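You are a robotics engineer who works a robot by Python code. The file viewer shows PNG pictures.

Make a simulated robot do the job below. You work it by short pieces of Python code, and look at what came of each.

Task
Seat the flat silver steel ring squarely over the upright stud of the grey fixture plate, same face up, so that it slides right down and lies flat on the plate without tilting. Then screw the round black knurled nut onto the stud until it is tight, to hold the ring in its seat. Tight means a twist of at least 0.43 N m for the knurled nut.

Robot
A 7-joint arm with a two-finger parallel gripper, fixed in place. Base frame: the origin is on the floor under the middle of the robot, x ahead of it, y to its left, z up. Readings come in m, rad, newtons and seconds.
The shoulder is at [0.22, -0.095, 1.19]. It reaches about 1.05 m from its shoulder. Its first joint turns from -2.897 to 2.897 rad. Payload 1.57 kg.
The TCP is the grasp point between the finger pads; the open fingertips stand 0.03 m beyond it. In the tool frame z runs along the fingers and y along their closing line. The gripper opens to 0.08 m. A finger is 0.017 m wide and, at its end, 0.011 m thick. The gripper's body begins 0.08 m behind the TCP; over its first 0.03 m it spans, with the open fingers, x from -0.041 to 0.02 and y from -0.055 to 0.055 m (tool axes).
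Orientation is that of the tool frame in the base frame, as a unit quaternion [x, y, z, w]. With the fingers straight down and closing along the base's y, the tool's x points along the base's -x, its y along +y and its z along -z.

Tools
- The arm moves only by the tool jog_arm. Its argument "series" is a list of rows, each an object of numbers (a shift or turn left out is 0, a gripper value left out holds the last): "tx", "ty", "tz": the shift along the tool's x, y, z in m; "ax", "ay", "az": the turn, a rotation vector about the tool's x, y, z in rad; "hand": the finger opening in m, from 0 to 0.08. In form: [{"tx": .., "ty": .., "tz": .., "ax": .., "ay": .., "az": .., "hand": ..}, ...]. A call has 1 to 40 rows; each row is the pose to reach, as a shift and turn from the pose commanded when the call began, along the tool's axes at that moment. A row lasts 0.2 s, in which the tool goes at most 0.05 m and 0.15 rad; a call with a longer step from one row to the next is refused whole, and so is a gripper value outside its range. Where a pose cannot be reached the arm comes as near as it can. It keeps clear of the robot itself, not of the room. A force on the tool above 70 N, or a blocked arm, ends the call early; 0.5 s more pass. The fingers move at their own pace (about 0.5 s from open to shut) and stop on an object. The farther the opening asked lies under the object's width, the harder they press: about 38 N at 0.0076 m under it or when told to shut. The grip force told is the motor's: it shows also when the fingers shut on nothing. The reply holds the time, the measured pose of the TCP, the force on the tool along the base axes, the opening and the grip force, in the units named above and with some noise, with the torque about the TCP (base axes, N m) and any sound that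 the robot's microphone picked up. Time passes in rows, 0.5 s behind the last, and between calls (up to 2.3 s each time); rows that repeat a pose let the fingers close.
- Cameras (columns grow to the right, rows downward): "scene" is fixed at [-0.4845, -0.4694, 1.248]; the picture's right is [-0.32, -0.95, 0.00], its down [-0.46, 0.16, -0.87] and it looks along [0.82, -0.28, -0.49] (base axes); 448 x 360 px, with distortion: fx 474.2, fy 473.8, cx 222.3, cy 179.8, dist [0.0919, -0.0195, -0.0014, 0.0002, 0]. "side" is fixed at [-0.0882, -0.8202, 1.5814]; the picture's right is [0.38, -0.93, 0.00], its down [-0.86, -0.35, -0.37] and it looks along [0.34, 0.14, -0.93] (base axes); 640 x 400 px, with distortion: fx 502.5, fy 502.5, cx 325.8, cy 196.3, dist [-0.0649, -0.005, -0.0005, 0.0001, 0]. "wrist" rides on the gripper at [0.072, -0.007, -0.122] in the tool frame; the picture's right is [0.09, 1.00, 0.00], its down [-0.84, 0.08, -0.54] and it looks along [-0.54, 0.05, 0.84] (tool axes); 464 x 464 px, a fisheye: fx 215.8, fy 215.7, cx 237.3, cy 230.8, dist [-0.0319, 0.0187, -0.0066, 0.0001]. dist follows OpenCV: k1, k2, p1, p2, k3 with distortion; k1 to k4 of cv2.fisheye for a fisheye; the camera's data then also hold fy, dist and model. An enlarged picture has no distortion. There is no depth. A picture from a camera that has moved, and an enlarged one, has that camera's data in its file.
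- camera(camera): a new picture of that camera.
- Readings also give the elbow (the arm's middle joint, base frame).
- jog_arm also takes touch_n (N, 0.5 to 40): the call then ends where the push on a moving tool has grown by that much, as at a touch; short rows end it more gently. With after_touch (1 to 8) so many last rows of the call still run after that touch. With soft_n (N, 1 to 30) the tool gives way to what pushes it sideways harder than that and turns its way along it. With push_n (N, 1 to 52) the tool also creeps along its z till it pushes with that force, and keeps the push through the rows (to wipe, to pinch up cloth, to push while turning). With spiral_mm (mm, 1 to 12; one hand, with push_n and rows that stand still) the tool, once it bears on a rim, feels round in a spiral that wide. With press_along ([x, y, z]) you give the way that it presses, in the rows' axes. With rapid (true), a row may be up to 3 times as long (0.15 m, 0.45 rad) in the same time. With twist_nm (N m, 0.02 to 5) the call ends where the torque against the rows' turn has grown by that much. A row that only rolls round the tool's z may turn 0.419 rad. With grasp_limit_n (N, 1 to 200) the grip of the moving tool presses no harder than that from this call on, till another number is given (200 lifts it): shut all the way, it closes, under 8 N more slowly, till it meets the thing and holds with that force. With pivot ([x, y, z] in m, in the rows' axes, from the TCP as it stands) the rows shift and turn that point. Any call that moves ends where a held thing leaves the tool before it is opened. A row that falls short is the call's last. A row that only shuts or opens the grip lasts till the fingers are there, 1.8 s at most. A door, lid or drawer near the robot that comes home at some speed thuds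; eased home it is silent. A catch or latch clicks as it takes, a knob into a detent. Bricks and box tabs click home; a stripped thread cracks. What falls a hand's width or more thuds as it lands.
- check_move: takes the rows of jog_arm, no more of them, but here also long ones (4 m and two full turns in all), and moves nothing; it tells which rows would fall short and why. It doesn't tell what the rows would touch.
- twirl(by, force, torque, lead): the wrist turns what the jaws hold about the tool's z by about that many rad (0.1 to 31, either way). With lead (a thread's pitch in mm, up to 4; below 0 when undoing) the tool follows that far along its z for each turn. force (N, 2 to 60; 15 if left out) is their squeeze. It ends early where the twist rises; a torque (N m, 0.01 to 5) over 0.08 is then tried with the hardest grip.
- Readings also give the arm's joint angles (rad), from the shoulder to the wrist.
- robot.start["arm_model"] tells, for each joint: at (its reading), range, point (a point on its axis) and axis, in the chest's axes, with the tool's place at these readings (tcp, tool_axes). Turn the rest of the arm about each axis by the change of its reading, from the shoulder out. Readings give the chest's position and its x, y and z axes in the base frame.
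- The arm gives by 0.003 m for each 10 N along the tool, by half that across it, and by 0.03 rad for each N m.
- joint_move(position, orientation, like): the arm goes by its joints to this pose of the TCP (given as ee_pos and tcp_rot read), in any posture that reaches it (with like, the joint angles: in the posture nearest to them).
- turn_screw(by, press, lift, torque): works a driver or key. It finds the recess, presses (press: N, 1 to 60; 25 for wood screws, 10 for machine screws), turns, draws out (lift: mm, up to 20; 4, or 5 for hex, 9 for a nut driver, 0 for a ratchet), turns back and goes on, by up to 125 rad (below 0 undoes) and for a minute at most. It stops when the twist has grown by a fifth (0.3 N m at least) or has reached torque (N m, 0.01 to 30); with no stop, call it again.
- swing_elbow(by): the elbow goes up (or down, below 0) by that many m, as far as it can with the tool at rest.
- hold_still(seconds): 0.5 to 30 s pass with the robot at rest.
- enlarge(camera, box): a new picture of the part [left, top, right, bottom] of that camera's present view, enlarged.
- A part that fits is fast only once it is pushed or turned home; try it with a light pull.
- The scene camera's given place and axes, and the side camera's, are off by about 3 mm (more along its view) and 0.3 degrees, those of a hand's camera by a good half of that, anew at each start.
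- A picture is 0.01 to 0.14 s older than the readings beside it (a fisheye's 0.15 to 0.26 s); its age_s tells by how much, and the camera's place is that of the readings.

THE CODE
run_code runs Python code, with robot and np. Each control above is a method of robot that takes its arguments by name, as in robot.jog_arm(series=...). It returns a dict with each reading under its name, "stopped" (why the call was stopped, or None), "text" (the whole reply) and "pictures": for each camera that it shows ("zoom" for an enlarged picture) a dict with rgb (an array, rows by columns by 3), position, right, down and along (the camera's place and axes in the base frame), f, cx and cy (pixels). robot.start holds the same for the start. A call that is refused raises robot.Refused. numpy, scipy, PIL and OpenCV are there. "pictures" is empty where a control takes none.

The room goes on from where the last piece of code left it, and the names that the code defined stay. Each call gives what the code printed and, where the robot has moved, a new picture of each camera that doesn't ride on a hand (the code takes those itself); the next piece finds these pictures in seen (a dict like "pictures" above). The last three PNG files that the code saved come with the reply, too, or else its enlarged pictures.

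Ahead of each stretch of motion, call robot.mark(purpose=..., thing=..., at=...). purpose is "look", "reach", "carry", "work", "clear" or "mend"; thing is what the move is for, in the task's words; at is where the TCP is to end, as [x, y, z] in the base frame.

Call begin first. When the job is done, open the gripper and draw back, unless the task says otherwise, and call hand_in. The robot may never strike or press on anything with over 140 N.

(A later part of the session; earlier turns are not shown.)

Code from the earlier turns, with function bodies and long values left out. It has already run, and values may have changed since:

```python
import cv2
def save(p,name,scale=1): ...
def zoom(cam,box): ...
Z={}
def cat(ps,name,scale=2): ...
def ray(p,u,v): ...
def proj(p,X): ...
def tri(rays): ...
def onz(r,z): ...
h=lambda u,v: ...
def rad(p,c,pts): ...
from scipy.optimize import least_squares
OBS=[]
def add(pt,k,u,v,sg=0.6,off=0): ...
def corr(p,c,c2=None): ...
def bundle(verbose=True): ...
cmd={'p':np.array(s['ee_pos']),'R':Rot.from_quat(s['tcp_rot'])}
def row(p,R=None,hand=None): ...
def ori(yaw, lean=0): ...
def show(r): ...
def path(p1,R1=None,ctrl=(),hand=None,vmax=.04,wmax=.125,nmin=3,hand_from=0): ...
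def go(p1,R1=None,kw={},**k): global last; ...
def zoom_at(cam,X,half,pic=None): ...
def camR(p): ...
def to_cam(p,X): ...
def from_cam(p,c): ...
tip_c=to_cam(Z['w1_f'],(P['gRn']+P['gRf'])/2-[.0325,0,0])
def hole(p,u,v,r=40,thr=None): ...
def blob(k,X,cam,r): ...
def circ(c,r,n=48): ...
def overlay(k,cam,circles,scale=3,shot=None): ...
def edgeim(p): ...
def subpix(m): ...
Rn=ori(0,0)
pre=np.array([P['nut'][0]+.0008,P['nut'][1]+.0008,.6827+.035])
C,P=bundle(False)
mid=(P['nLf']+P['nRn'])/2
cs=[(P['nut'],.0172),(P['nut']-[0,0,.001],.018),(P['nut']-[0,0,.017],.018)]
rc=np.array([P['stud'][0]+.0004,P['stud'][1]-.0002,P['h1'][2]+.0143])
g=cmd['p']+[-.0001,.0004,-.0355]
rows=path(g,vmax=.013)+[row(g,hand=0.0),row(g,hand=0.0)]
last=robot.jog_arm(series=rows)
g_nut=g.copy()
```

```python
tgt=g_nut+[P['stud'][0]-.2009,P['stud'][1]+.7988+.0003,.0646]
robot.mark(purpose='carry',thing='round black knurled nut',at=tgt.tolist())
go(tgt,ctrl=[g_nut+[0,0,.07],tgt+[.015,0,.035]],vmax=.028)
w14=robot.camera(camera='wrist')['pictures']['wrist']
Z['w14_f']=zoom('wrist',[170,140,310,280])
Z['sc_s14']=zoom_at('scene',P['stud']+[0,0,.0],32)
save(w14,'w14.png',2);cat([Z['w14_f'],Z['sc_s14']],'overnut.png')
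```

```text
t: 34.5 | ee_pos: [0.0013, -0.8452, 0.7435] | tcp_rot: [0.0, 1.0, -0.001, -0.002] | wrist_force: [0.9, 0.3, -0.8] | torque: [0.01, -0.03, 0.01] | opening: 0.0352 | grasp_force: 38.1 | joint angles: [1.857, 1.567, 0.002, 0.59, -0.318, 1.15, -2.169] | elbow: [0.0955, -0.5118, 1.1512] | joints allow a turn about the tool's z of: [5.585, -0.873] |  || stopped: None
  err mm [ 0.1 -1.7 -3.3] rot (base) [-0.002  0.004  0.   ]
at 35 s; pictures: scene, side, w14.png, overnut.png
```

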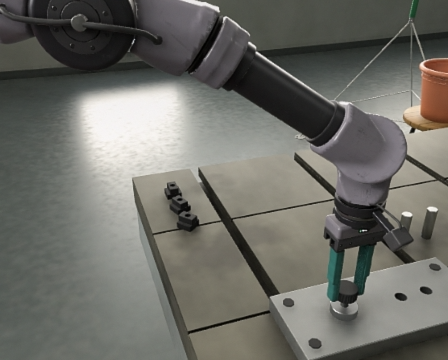

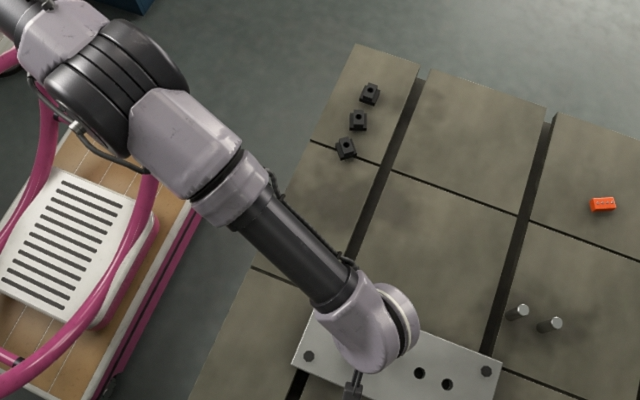

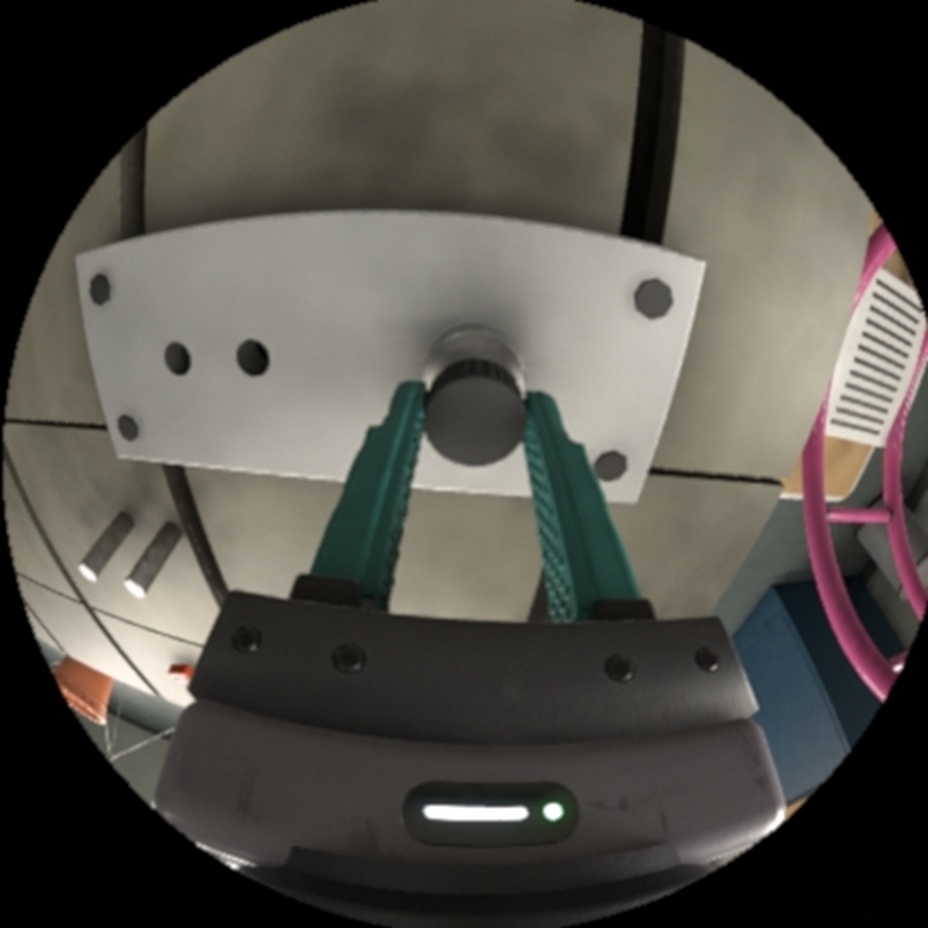

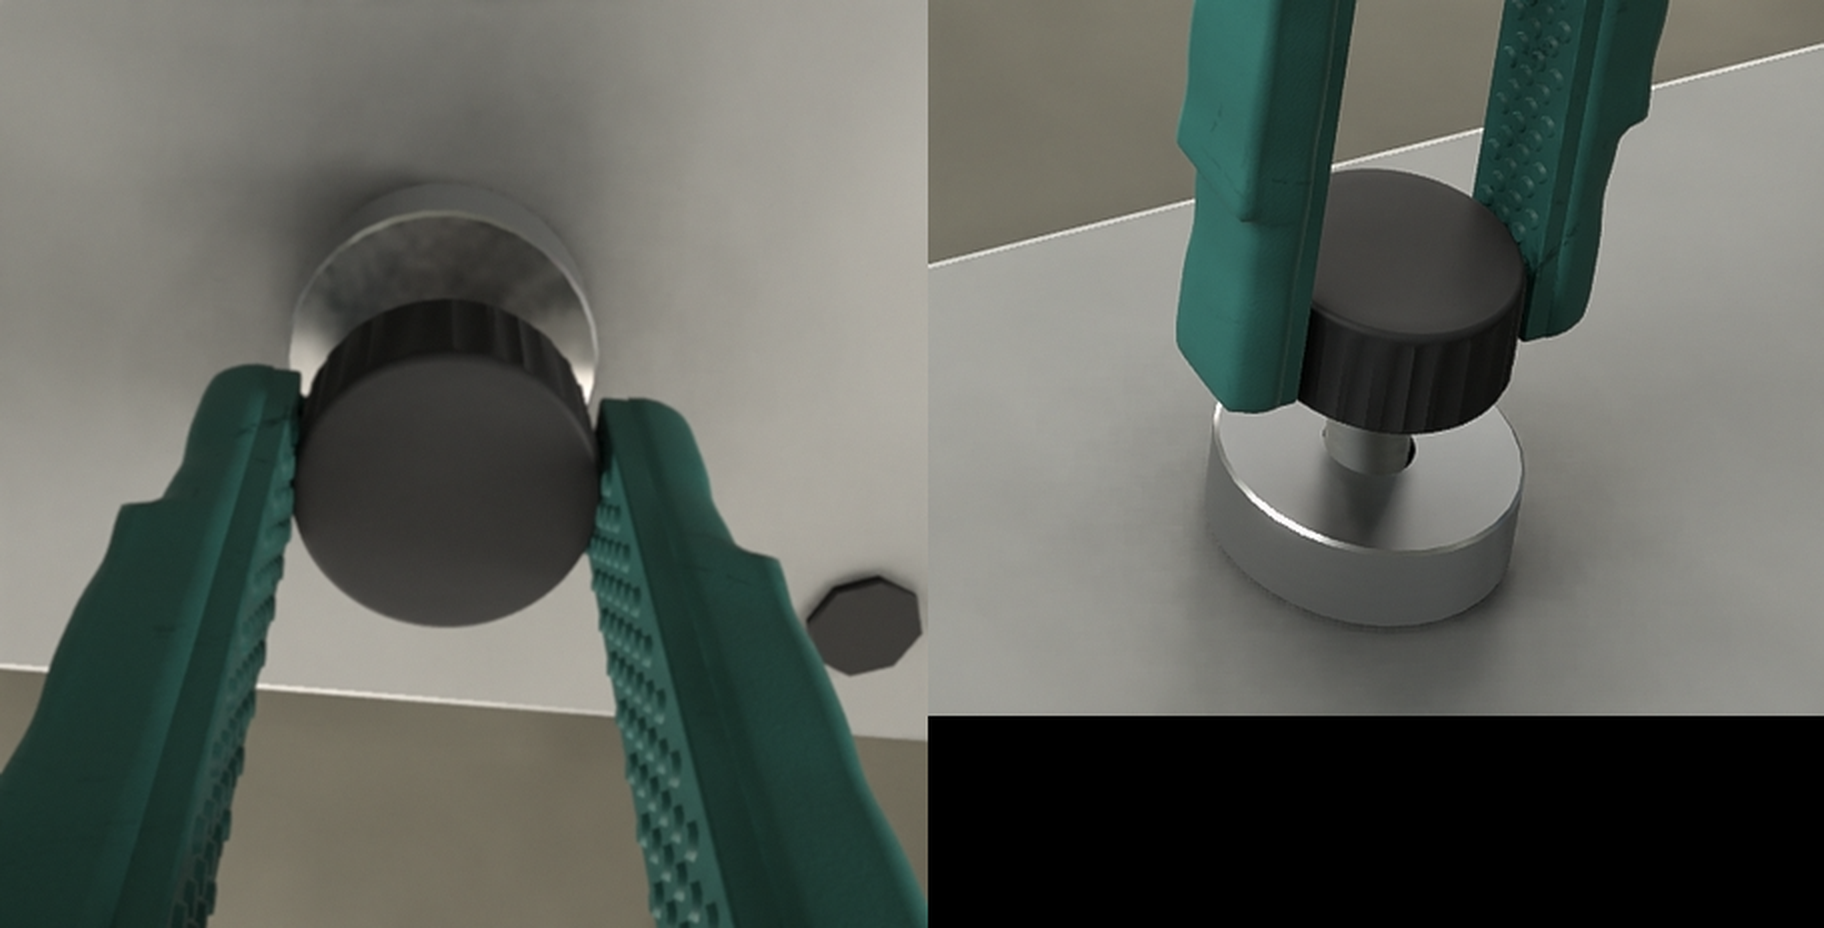

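```python
from scipy.ndimage import map_coordinates
for n in ('b1','b2','h1','h2'):
    Z['w14_'+n]=zoom_at('wrist',P[n],28,w14)
    add(n,'w14_'+n,*blob('w14_'+n,P[n],'wrist',95),2.5)
C,P=bundle(False);print(C['w14'])
def edges(k,p,c,r,a0,a1,n=25,span=7,sign=1):
    im=cv2.GaussianBlur(Z[k]['rgb'].astype(np.float32).mean(2),(0,0),.7);out=[]
    for a in np.radians(np.linspace(a0,a1,n)):
        e=np.array([np.cos(a),np.sin(a),0]);t=np.array([-e[1],e[0],0])
        q,q1,q2=proj(p,[c+r*e,c+r*e+t*1e-4,c+r*e*1.01])
        tn=(q1-q)/np.linalg.norm(q1-q);nr=np.array([tn[1],-tn[0]]);nr*=np.sign(nr@(q2-q))
        s_=np.arange(-span,span,.1);v=map_coordinates(im,[q[1]+s_*nr[1],q[0]+s_*nr[0]],order=3)
        gv=sign*np.gradient(v);out.append(q+s_[np.argmax(gv)]*nr)
    return np.array(out)
def fit_nut(views,c0):
    data=[]
    for k,p,far,near in views:
        data.append((p,edges(k,p,c0-[0,0,.0004],.0177,*far),.0004,0))
        if near: data.append((p,edges(k,p,c0-[0,0,.0176],.0178,*near),.0176,1))
    def res(x):
        r=[]
        for p,E,dz,i in data:
            dz=dz+(x[5] if i else 0)
            r+=[np.linalg.norm(onz(ray(p,*q),x[2]-dz)[:2]-x[:2])-x[3+i] for q in E]
        r+=[(x[3]-.0177)*.3,(x[4]-.0178)*.3,x[5]*.3]
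        return np.array(r)*1e4
    so=least_squares(res,np.r_[c0,.0177,.0178,0],loss='soft_l1',x_scale=.001)
    print('fit',so.x,'rms mm',np.sqrt(np.mean(so.fun**2))/10);return so.x[:3]
ps=corr(Z['sc_s14'],C['scene']);pw=corr(Z['w14_f'],C['wrist'],C['w14'])
c0,e=tri([ray(ps,*h(1393-928,253)),ray(pw,*h(447,497))]);print(c0,e)
for _ in range(2):
    c0=fit_nut([('sc_s14',ps,(-65,-5),(110,200)),('w14_f',pw,(-55,55),(135,225))],c0)
print('offset',c0-P['stud'])
cs=[(c0-[0,0,.0004],.0177),(c0-[0,0,.0176],.0178),(P['stud']-[0,0,.0152],.006),(P['stud']+[.0003,-.0005,-.0158],.0218)]
save(overlay('sc_s14','scene',cs),'o1.png');save(overlay('w14_f','wrist',cs,3,'w14'),'o2.png')
tl=tri([ray(ps,*h(1524-928,342)),ray(pw,*h(300,372))])[0];tr=tri([ray(ps,*h(1297-928,403)),ray(pw,*h(603,399))])[0]
print(tl,tr,(tl+tr)/2+[.0082,0,0]-c0)
```

```text
w14_b1 (np.float64(219.42579485903502), np.float64(231.3202264696918)) [197.9306 225.4427] [  169   184 20602]
w14_b2 (np.float64(202.24574998814137), np.float64(263.09404280582174)) [198.7918 239.4478] [  155   150 18168]
w14_h1 (np.float64(260.3208189794532), np.float64(252.22433988453957)) [269.2472 233.977 ] [  129   121 11631]
w14_h2 (np.float64(272.7469313652084), np.float64(256.09650502343993)) [281.218  242.9966] [ 101   91 6542]
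[ 0.0003  0.0011 -0.0008 -0.0019 -0.0002 -0.0024]
[-0.0001 -0.8436  0.7334] [np.float64(0.00046295192792407847), np.float64(0.0004629519279241268)]
fit [-0.0004 -0.8437  0.7324  0.0196  0.0168 -0.0002] rms mm 0.2511464979620289
fit [-0.0004 -0.8437  0.7325  0.0194  0.0168 -0.0001] rms mm 0.22463110099455763
offset [-0.0008  0.0012  0.0209]
[-0.0072 -0.8626  0.7173] [-0.0079 -0.8251  0.7181] [ 0.001  -0.0002 -0.0148]
at 35 s; pictures: o1.png, o2.png
```

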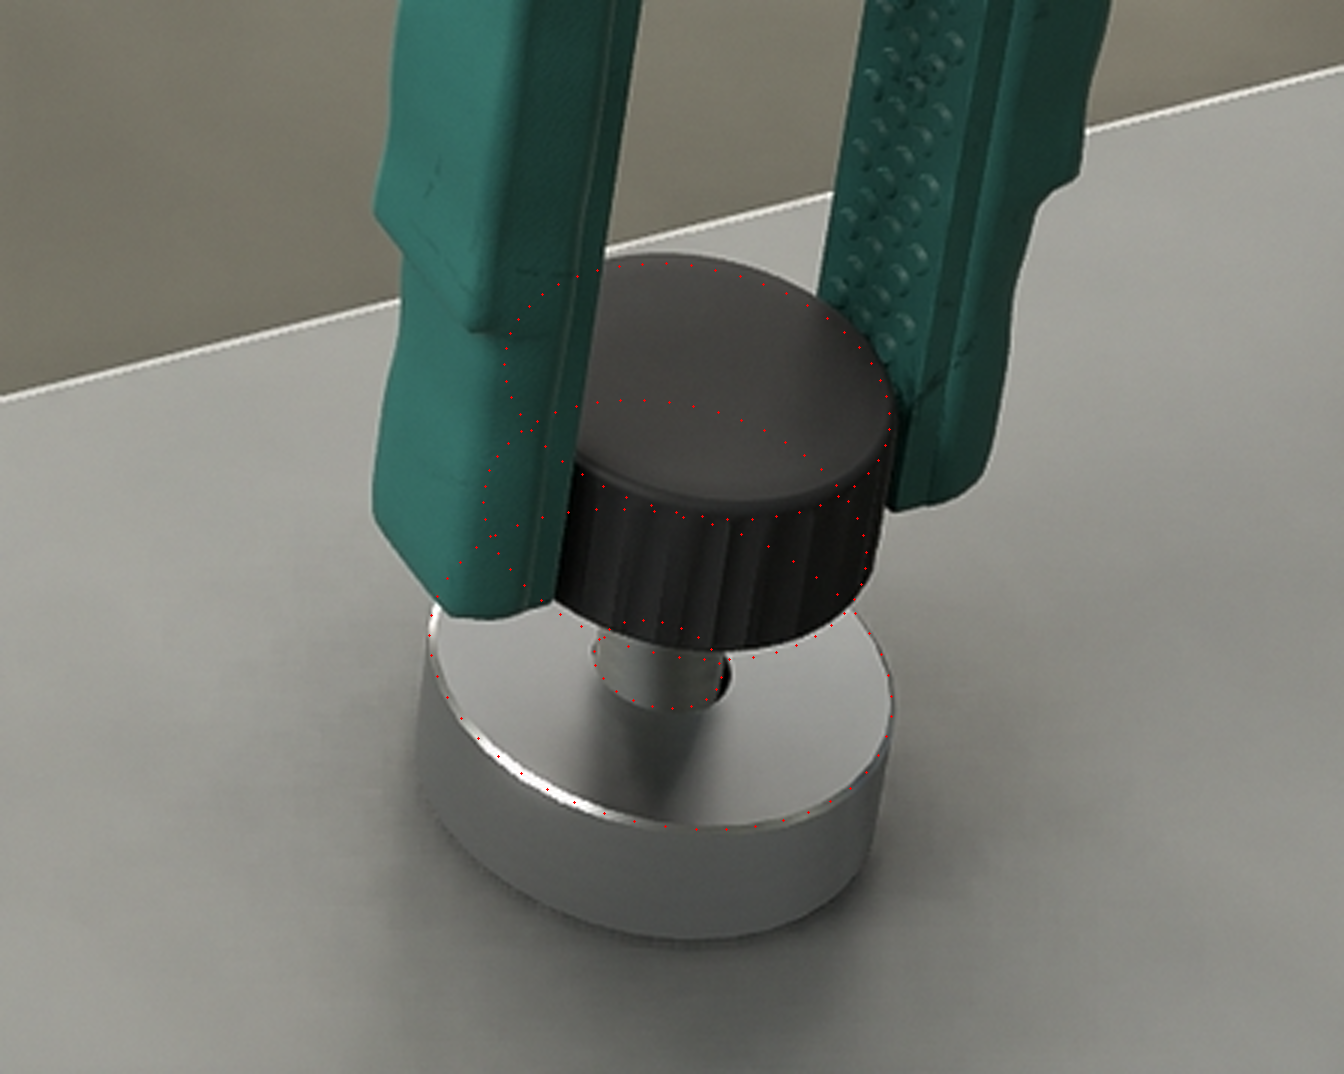

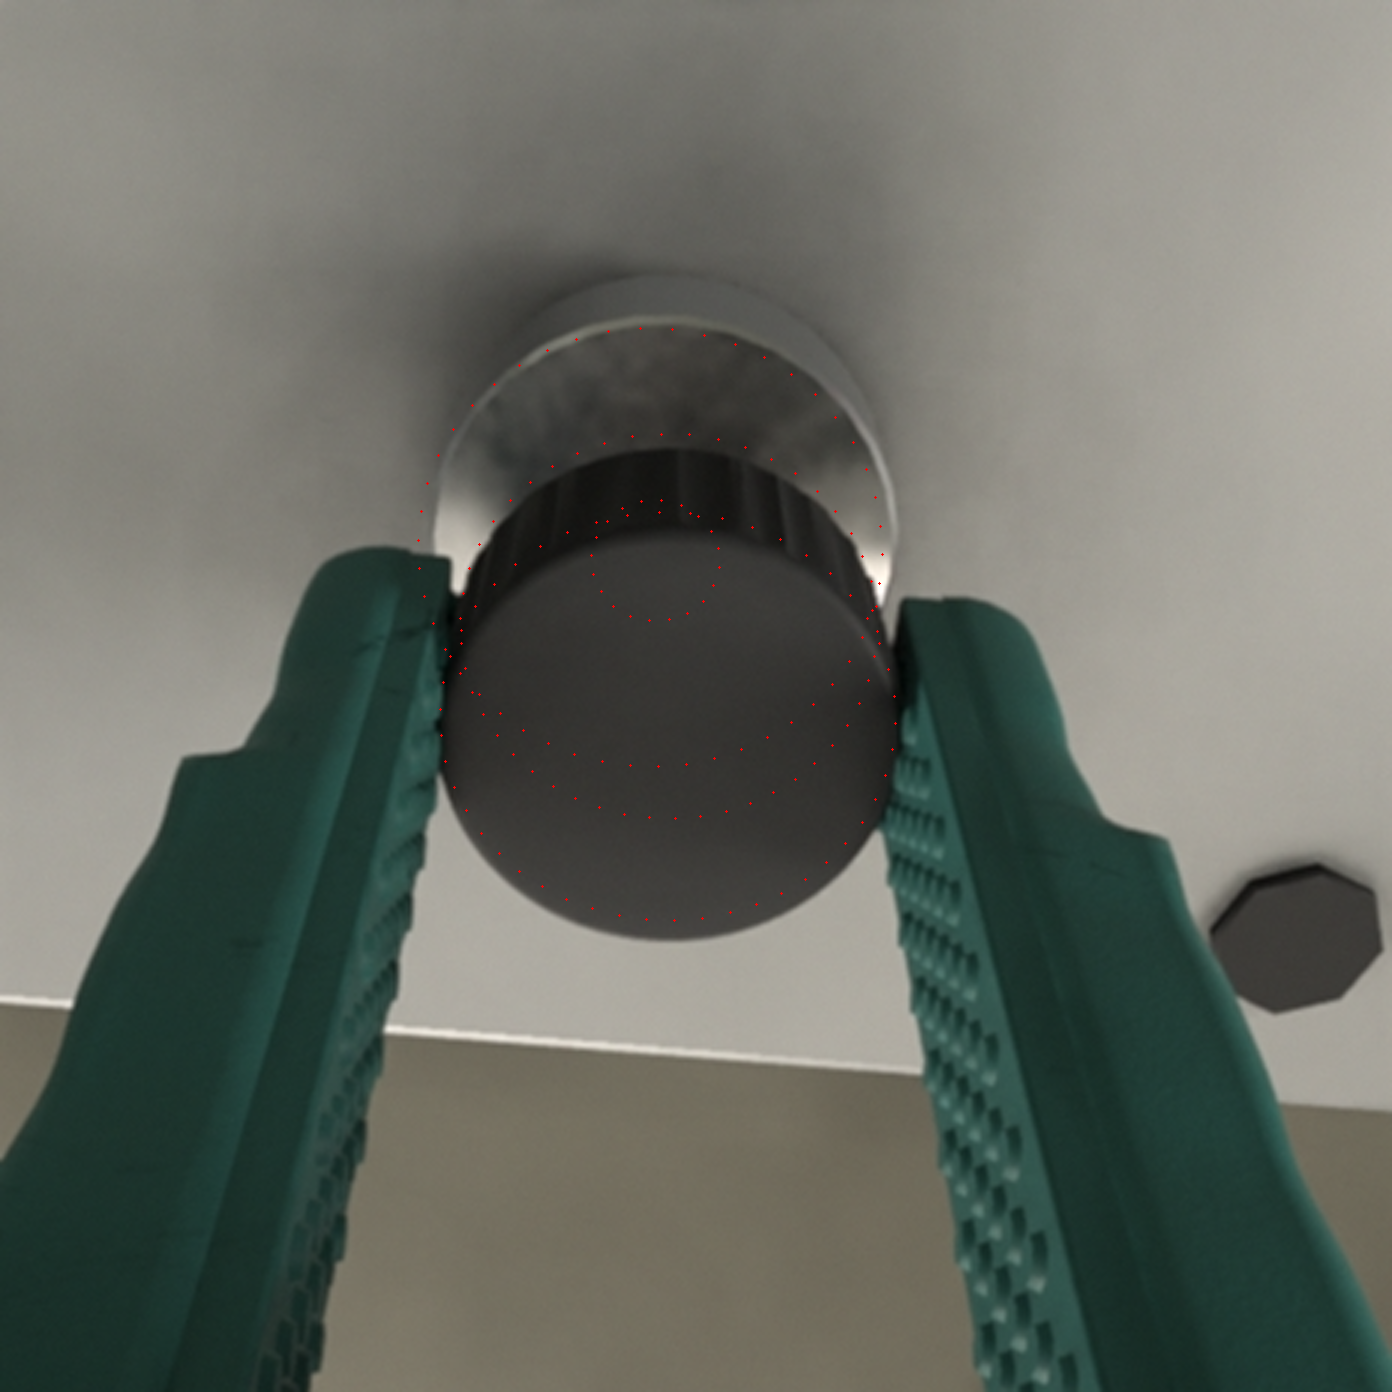

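```python
OBS[:]=[o for o in OBS if o[2]!='w14']
C,P=bundle(False)
def blob2(k,X):
    u,v=proj(corr(Z[k],C['wrist']),X)[0]
    im=cv2.GaussianBlur(Z[k]['rgb'].astype(np.float32).mean(2),(0,0),1)
    u,v=int(u),int(v)
    lo=np.median(im[v-20:v+20,u-20:u+20]);hi=np.percentile(im[max(0,v-130):v+130,max(0,u-130):u+130],75)
    m=(im<lo*.42+hi*.58).astype(np.uint8);m=cv2.morphologyEx(m,cv2.MORPH_OPEN,cv2.getStructuringElement(cv2.MORPH_ELLIPSE,(21,21)))
    n,lab,st,ce=cv2.connectedComponentsWithStats(m);i=lab[v,u]
    ys,xs=np.nonzero(lab==i)
    p=corr(Z[k],C['wrist']);d=np.stack([(xs-p['cx'])/p['f'],(ys-p['cy'])/p['f'],np.ones(len(xs))],1)@camR(p).T
    wgt=1/np.abs(d[:,2])**3;Xp=p['position']+d*((X[2]-p['position'][2])/d[:,2])[:,None]
    c=proj(p,(Xp*wgt[:,None]).sum(0)/wgt.sum())[0]
    print(k,c,st[i]);return c
def wrist_pose(shot,names):
    uv={n:blob2(shot+'_'+n,P[n]) for n in names}
    def res(x):
        r=[]
        for n in names:
            X=P[n]-([0,0,.0008] if n[0]=='b' else 0)
            r+=list((proj(corr(Z[shot+'_'+n],C['wrist'],x),X)[0]-uv[n])/1.)
        return np.r_[r,x/np.array([.003]*3+[.003]*3)]
    so=least_squares(res,np.zeros(6),x_scale=.001);print(so.x,so.fun.round(1));return so.x
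C['w14']=wrist_pose('w14',['b2','h1','h2'])
def fit_nut(views,c0):
    data=[]
    for k,p,far,near in views:
        if far: data.append((p,edges(k,p,c0-[0,0,.0004],.0177,*far),.0004,0))
        if near: data.append((p,edges(k,p,c0-[0,0,.0178],.018,*near),.0178,1))
    def res(x):
        r=[]
        for p,E,dz,i in data:
            r+=[np.linalg.norm(onz(ray(p,*q),x[2]-dz)[:2]-x[:2])-(x[3]+.0003*i) for q in E]
        return np.array(r)*1e4
    so=least_squares(res,np.r_[c0,.0177],loss='soft_l1',x_scale=.001)
    print('fit',so.x,'rms mm',np.sqrt(np.mean(so.fun**2))/10);return so.x[:3]
ps=corr(Z['sc_s14'],C['scene']);pw=corr(Z['w14_f'],C['wrist'],C['w14'])
c0,e=tri([ray(ps,*h(1395-928,251)),ray(pw,*h(447,499))]);print(c0,e)
for _ in range(2):
    c0=fit_nut([('sc_s14',ps,(-65,-5),(110,200)),('w14_f',pw,(-55,55),(135,225))],c0)
print('offset',c0-P['stud'], proj(pw,P['b1'])*3+1)
cs=[(c0-[0,0,.0004],.0179),(c0-[0,0,.0178],.0182),(P['stud']-[0,0,.0152],.006),(P['stud']+[.0003,-.0005,-.0158],.0218)]
save(overlay('sc_s14','scene',cs),'o1.png');save(overlay('w14_f','wrist',cs,3,'w14'),'o2.png')
tl=tri([ray(ps,*h(1524-928,342)),ray(pw,*h(300,372))]);tr=tri([ray(ps,*h(1297-928,403)),ray(pw,*h(603,399))])
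print(tl,tr,(tl[0]+tr[0])/2+[.0082,0,0]-c0)
```

```text
w14_b2 [197.9133 240.7838] [  120   160   157   158 18856]
w14_h1 [269.7146 235.7015] [  205   173   129   122 11801]
w14_h2 [281.8843 244.3531] [ 231  197  101   93 6649]
[-0.0004  0.0034 -0.0016 -0.0004 -0.0009  0.0023] [ 0.1  0.2 -0.1 -0.2  0.1  0.1 -0.1  1.1 -0.5 -0.1 -0.3  0.8]
[ 0.0019 -0.8442  0.7331] [np.float64(0.0009002530972226649), np.float64(0.000900253097222621)]
fit [ 0.0038 -0.844   0.7315  0.0184] rms mm 0.5874388829590623
fit [ 0.0038 -0.844   0.7314  0.0184] rms mm 0.6281650330218844
offset [0.0031 0.0005 0.0192] [[1295.1209  934.8175]]
(array([-0.0052, -0.8634,  0.7162]), [np.float64(0.0007195793125820422), np.float64(0.0007195793125819639)]) (array([-0.0061, -0.8254,  0.7176]), [np.float64(0.0011494342737925643), np.float64(0.0011494342737925266)]) [-0.0013 -0.0004 -0.0145]
at 35 s; pictures: o1.png, o2.png
```

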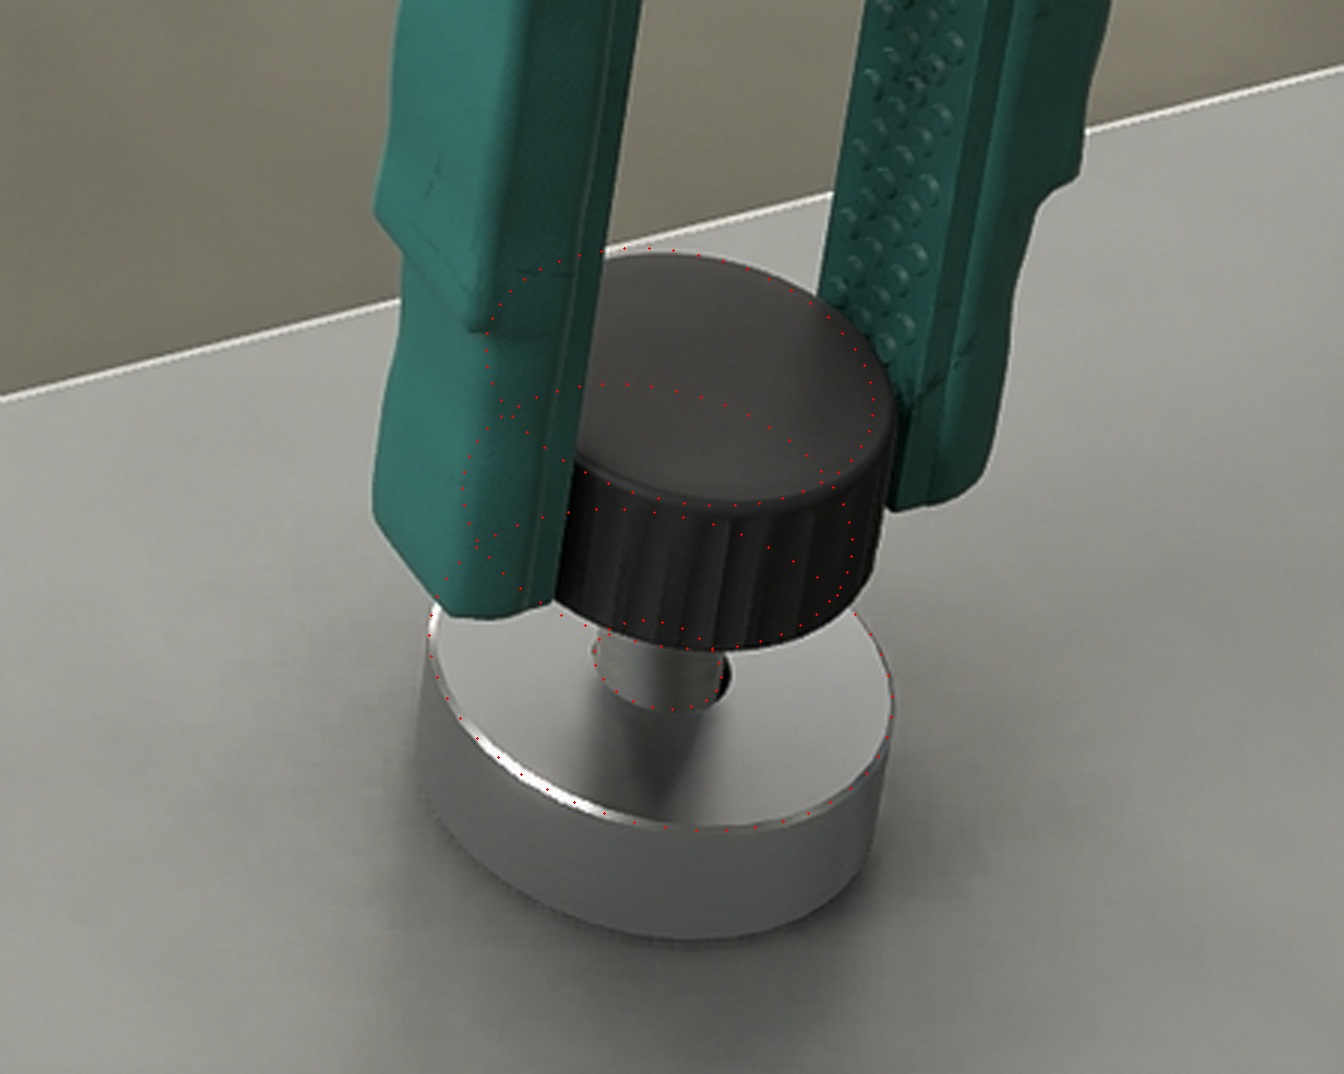

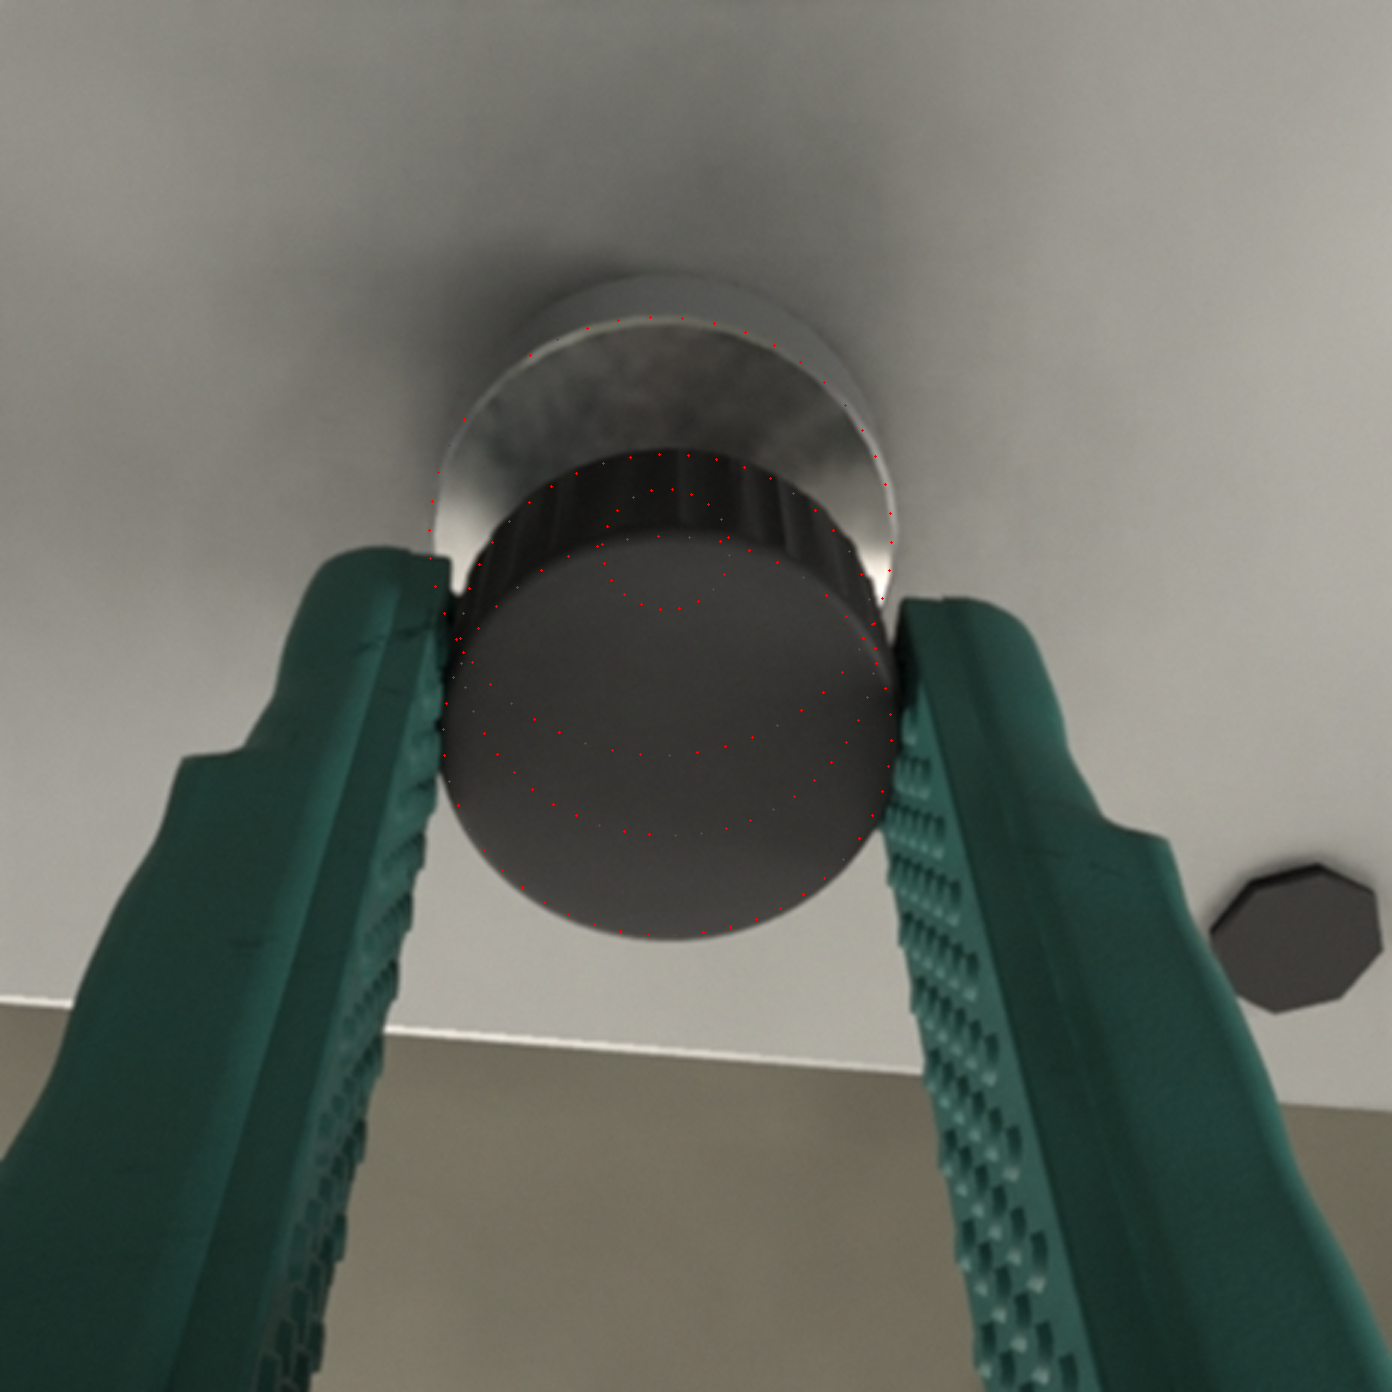

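```python
p13s=corr(Z['sc_n13'],C['scene']);p13w=corr(Z['w13_f'],C['wrist'])
n13=onz(ray(p13s,*h(1370-928,426.5)),.6705);print('nut at grip',n13)
nut_c=to_cam(Z['w13_f'],n13);nn=from_cam(Z['w14_f'],nut_c)
print('by readings',nn-P['stud'],'by scene',[onz(ray(ps,*h(1395-928,251)),z)-P['stud'] for z in (nn[2],nn[2]+.001)])
pa=cmd['p'].copy()
robot.mark(purpose='carry',thing='round black knurled nut',at=(pa+[0,0,-.012]).tolist())
rows=[row(pa+[0,.0003,-d]) for d in np.arange(.002,.0161,.0014)]
last=robot.jog_arm(series=rows,touch_n=4);show(last)
cmd['p']=np.array([pa[0],pa[1]+.0003,last['ee_pos'][2]])
def look_nut(i):
    wp=robot.camera(camera='wrist')['pictures']['wrist'];sh='w%d'%i
    Z[sh+'_f']=zoom('wrist',[170,140,310,280]);Z['sc_s%d'%i]=zoom_at('scene',P['stud'],32)
    for n in ('b2','h1','h2'): Z[sh+'_'+n]=zoom_at('wrist',P[n],28,wp)
    C[sh]=wrist_pose(sh,['b2','h1','h2'])
    ps=corr(Z['sc_s%d'%i],C['scene']);pw=corr(Z[sh+'_f'],C['wrist'],C[sh])
    c0=from_cam(Z[sh+'_f'],nut_c);print('by readings',c0-P['stud'])
    for _ in range(2): c0=fit_nut([('sc_s%d'%i,ps,(-65,-5),(110,200)),(sh+'_f',pw,(-55,55),(135,225))],c0)
    print('offset',c0-P['stud'])
    cs=[(c0-[0,0,.0004],.0179),(c0-[0,0,.0178],.0182),(P['stud']+[.0003,-.0005,-.0158],.0218)]
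    save(overlay('sc_s%d'%i,'scene',cs),'o1.png');save(overlay(sh+'_f','wrist',cs,3,sh),'o2.png')
    return c0
c15=look_nut(15)
```

```text
nut at grip [ 0.2014 -0.7995  0.6705]
by readings [-0.0006  0.001   0.0221] by scene [array([-0.001 ,  0.001 ,  0.0221]), array([-0.0019,  0.0017,  0.0231])]
t: 35.8 | ee_pos: [0.0001, -0.8441, 0.7413] | tcp_rot: [0.0, 1.0, -0.001, -0.001] | wrist_force: [-1.9, 0.7, -1.8] | torque: [0.07, -0.04, -0.02] | opening: 0.0352 | grasp_force: 38.0 | joint angles: [1.857, 1.578, 0.002, 0.572, -0.319, 1.157, -2.171] | elbow: [0.0964, -0.5152, 1.1449] | joints allow a turn about the tool's z of: [5.411, -0.873] |  || stopped: stopped in row 4: the force on the tool changed by as much as was asked; the commanded pose now lies on the row's line, as far along as the tool got
  extra: stopped in row 4: the force on the tool changed by as much as was asked; the commanded pose now lies on the row's line, as far along as the tool got
w15_b2 [193.7835 266.7779] [  115   186   158   158 18858]
w15_h1 [272.1255 262.3551] [  207   200   130   122 11750]
w15_h2 [281.9672 265.2748] [ 231  219  101   91 6536]
[-0.0003 -0.0002 -0.0019  0.0003 -0.0006  0.0033] [ 0.1  0.3 -0.3 -0.4  0.3  0.1 -0.1 -0.1 -0.6  0.1 -0.2  1.1]
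by readings [0.0021 0.001  0.019 ]
fit [ 0.0015 -0.844   0.73    0.0178] rms mm 0.7205205740143622
fit [ 0.0013 -0.8442  0.7299  0.0179] rms mm 0.2657350716683921
offset [0.0006 0.0003 0.0177]
at 36 s; pictures: scene, side, o1.png, o2.png
```

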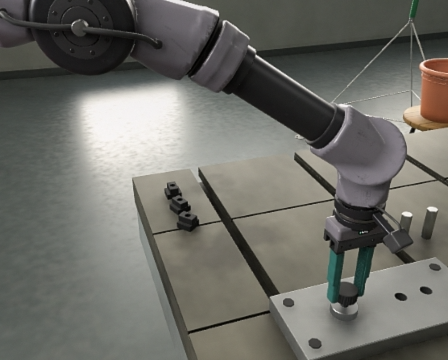

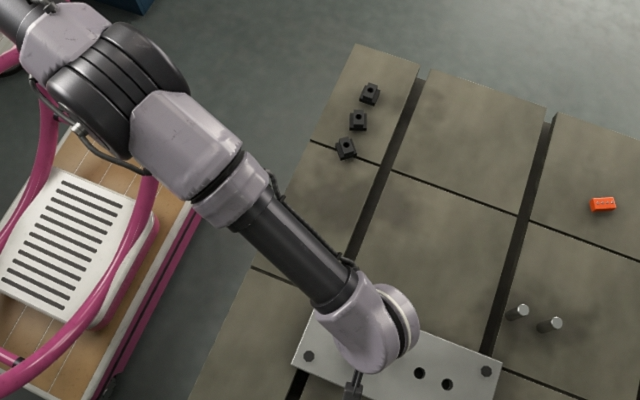

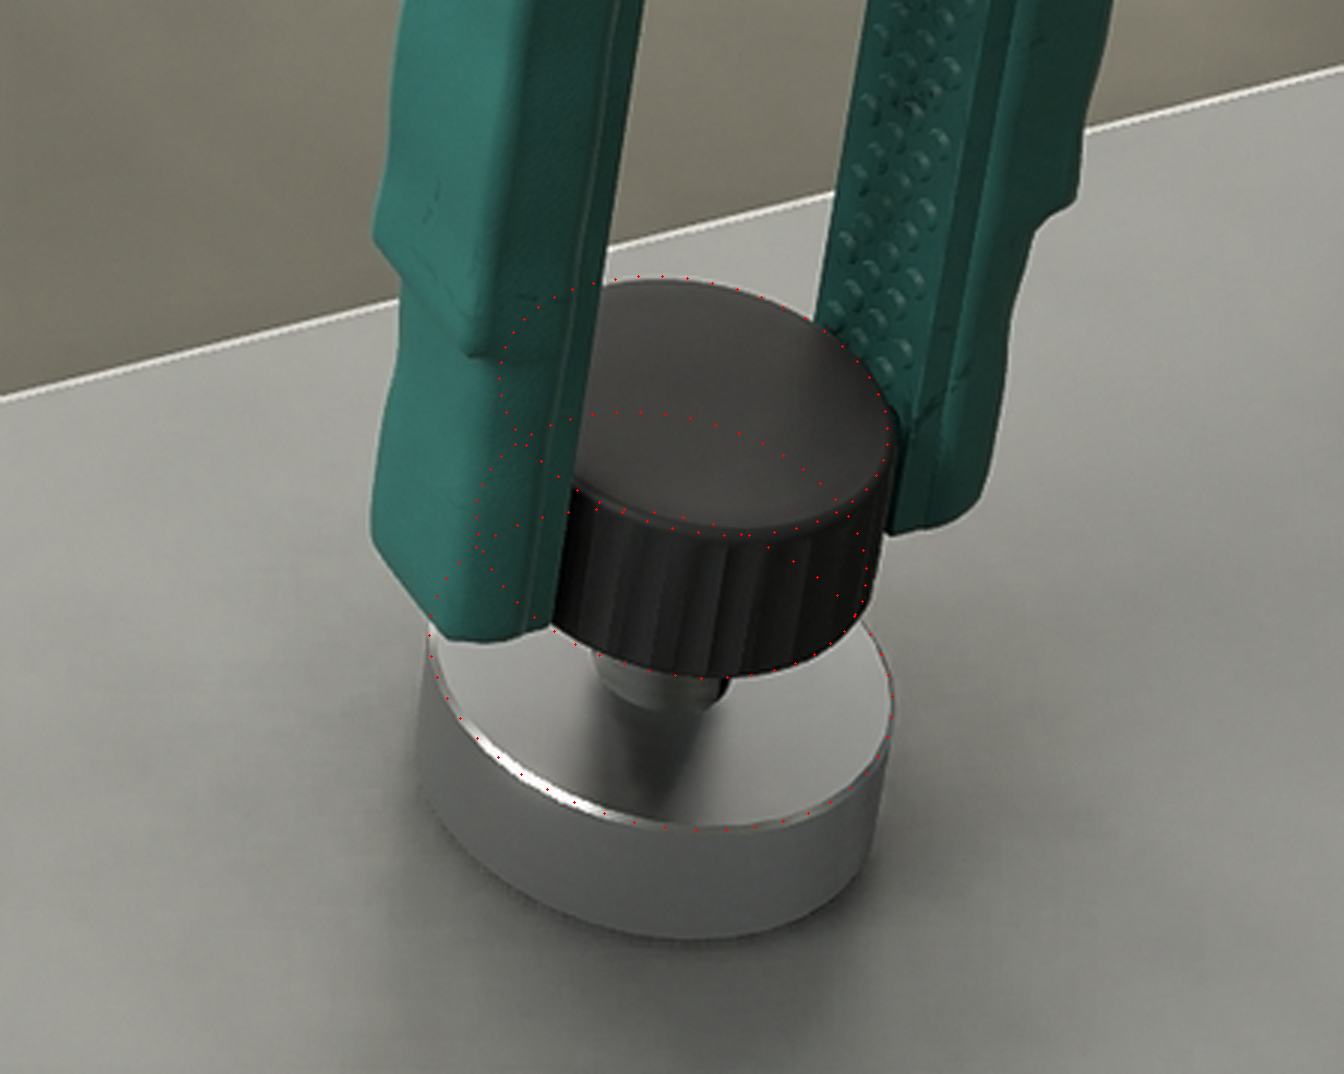

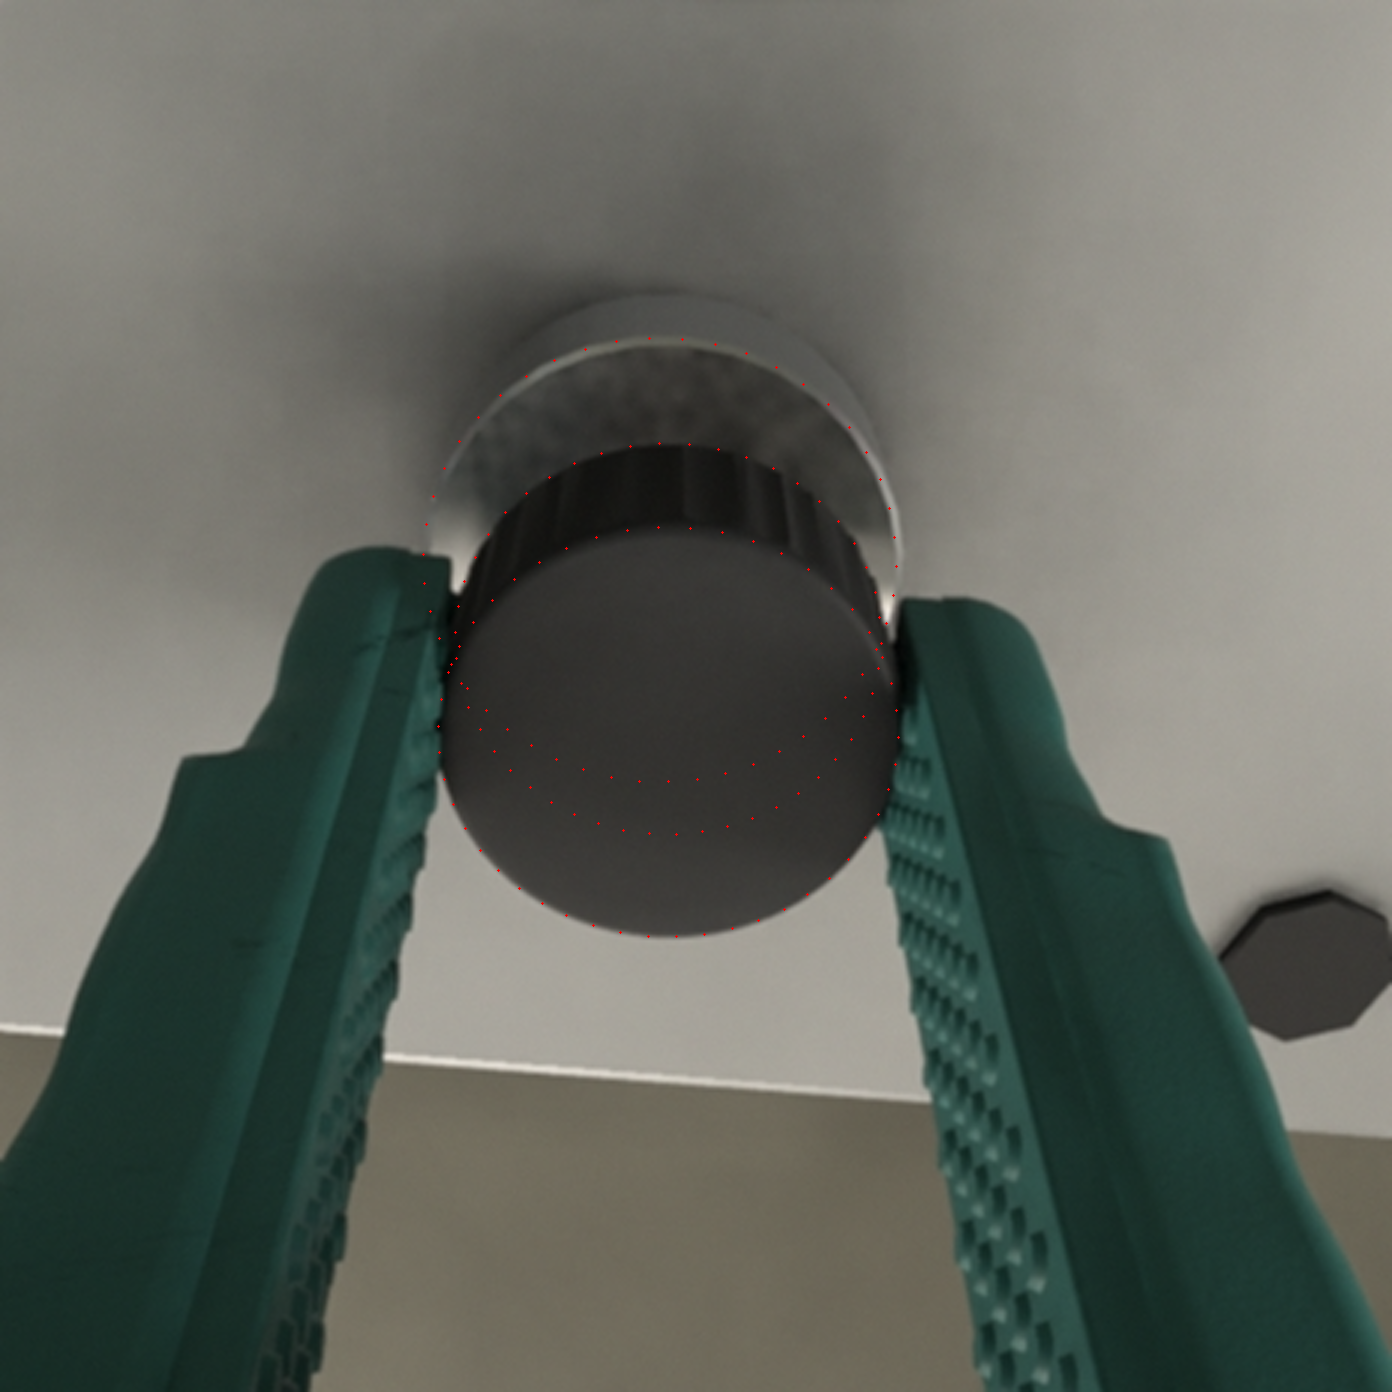

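```python
angs=np.cumsum([.12,.22,.3,.35]+[.38]*9+[.32,.2]);print(angs[-1])
rows=[{'tx':.0003,'az':float(a)} for a in angs]
print(robot.check_move(series=rows)['text'])
robot.mark(purpose='work',thing='round black knurled nut',at=(cmd['p']+[0,0,-.002]).tolist())
last=robot.jog_arm(series=rows,push_n=4,twist_nm=.25);show(last)
Z['w16_f']=zoom('wrist',[170,140,310,280]);Z['sc_s16']=zoom_at('scene',P['stud'],32)
cat([Z['w16_f'],Z['sc_s16']],'turn1.png')
```

```text
4.93
every row is in reach
t: 39.5 | ee_pos: [0.0002, -0.8444, 0.7392] | tcp_rot: [-0.626, 0.78, 0.002, 0.001] | wrist_force: [-1.0, 7.8, 1.5] | torque: [0.16, -0.03, 0.02] | opening: 0.0352 | grasp_force: 37.5 | joint angles: [1.688, 1.651, -0.688, 0.552, 0.447, 1.274, 2.501] | elbow: [0.1431, -0.5176, 1.1236] | joints allow a turn about the tool's z of: [0.524, -5.76] |  || stopped: None
at 39 s; pictures: scene, side, turn1.png
```

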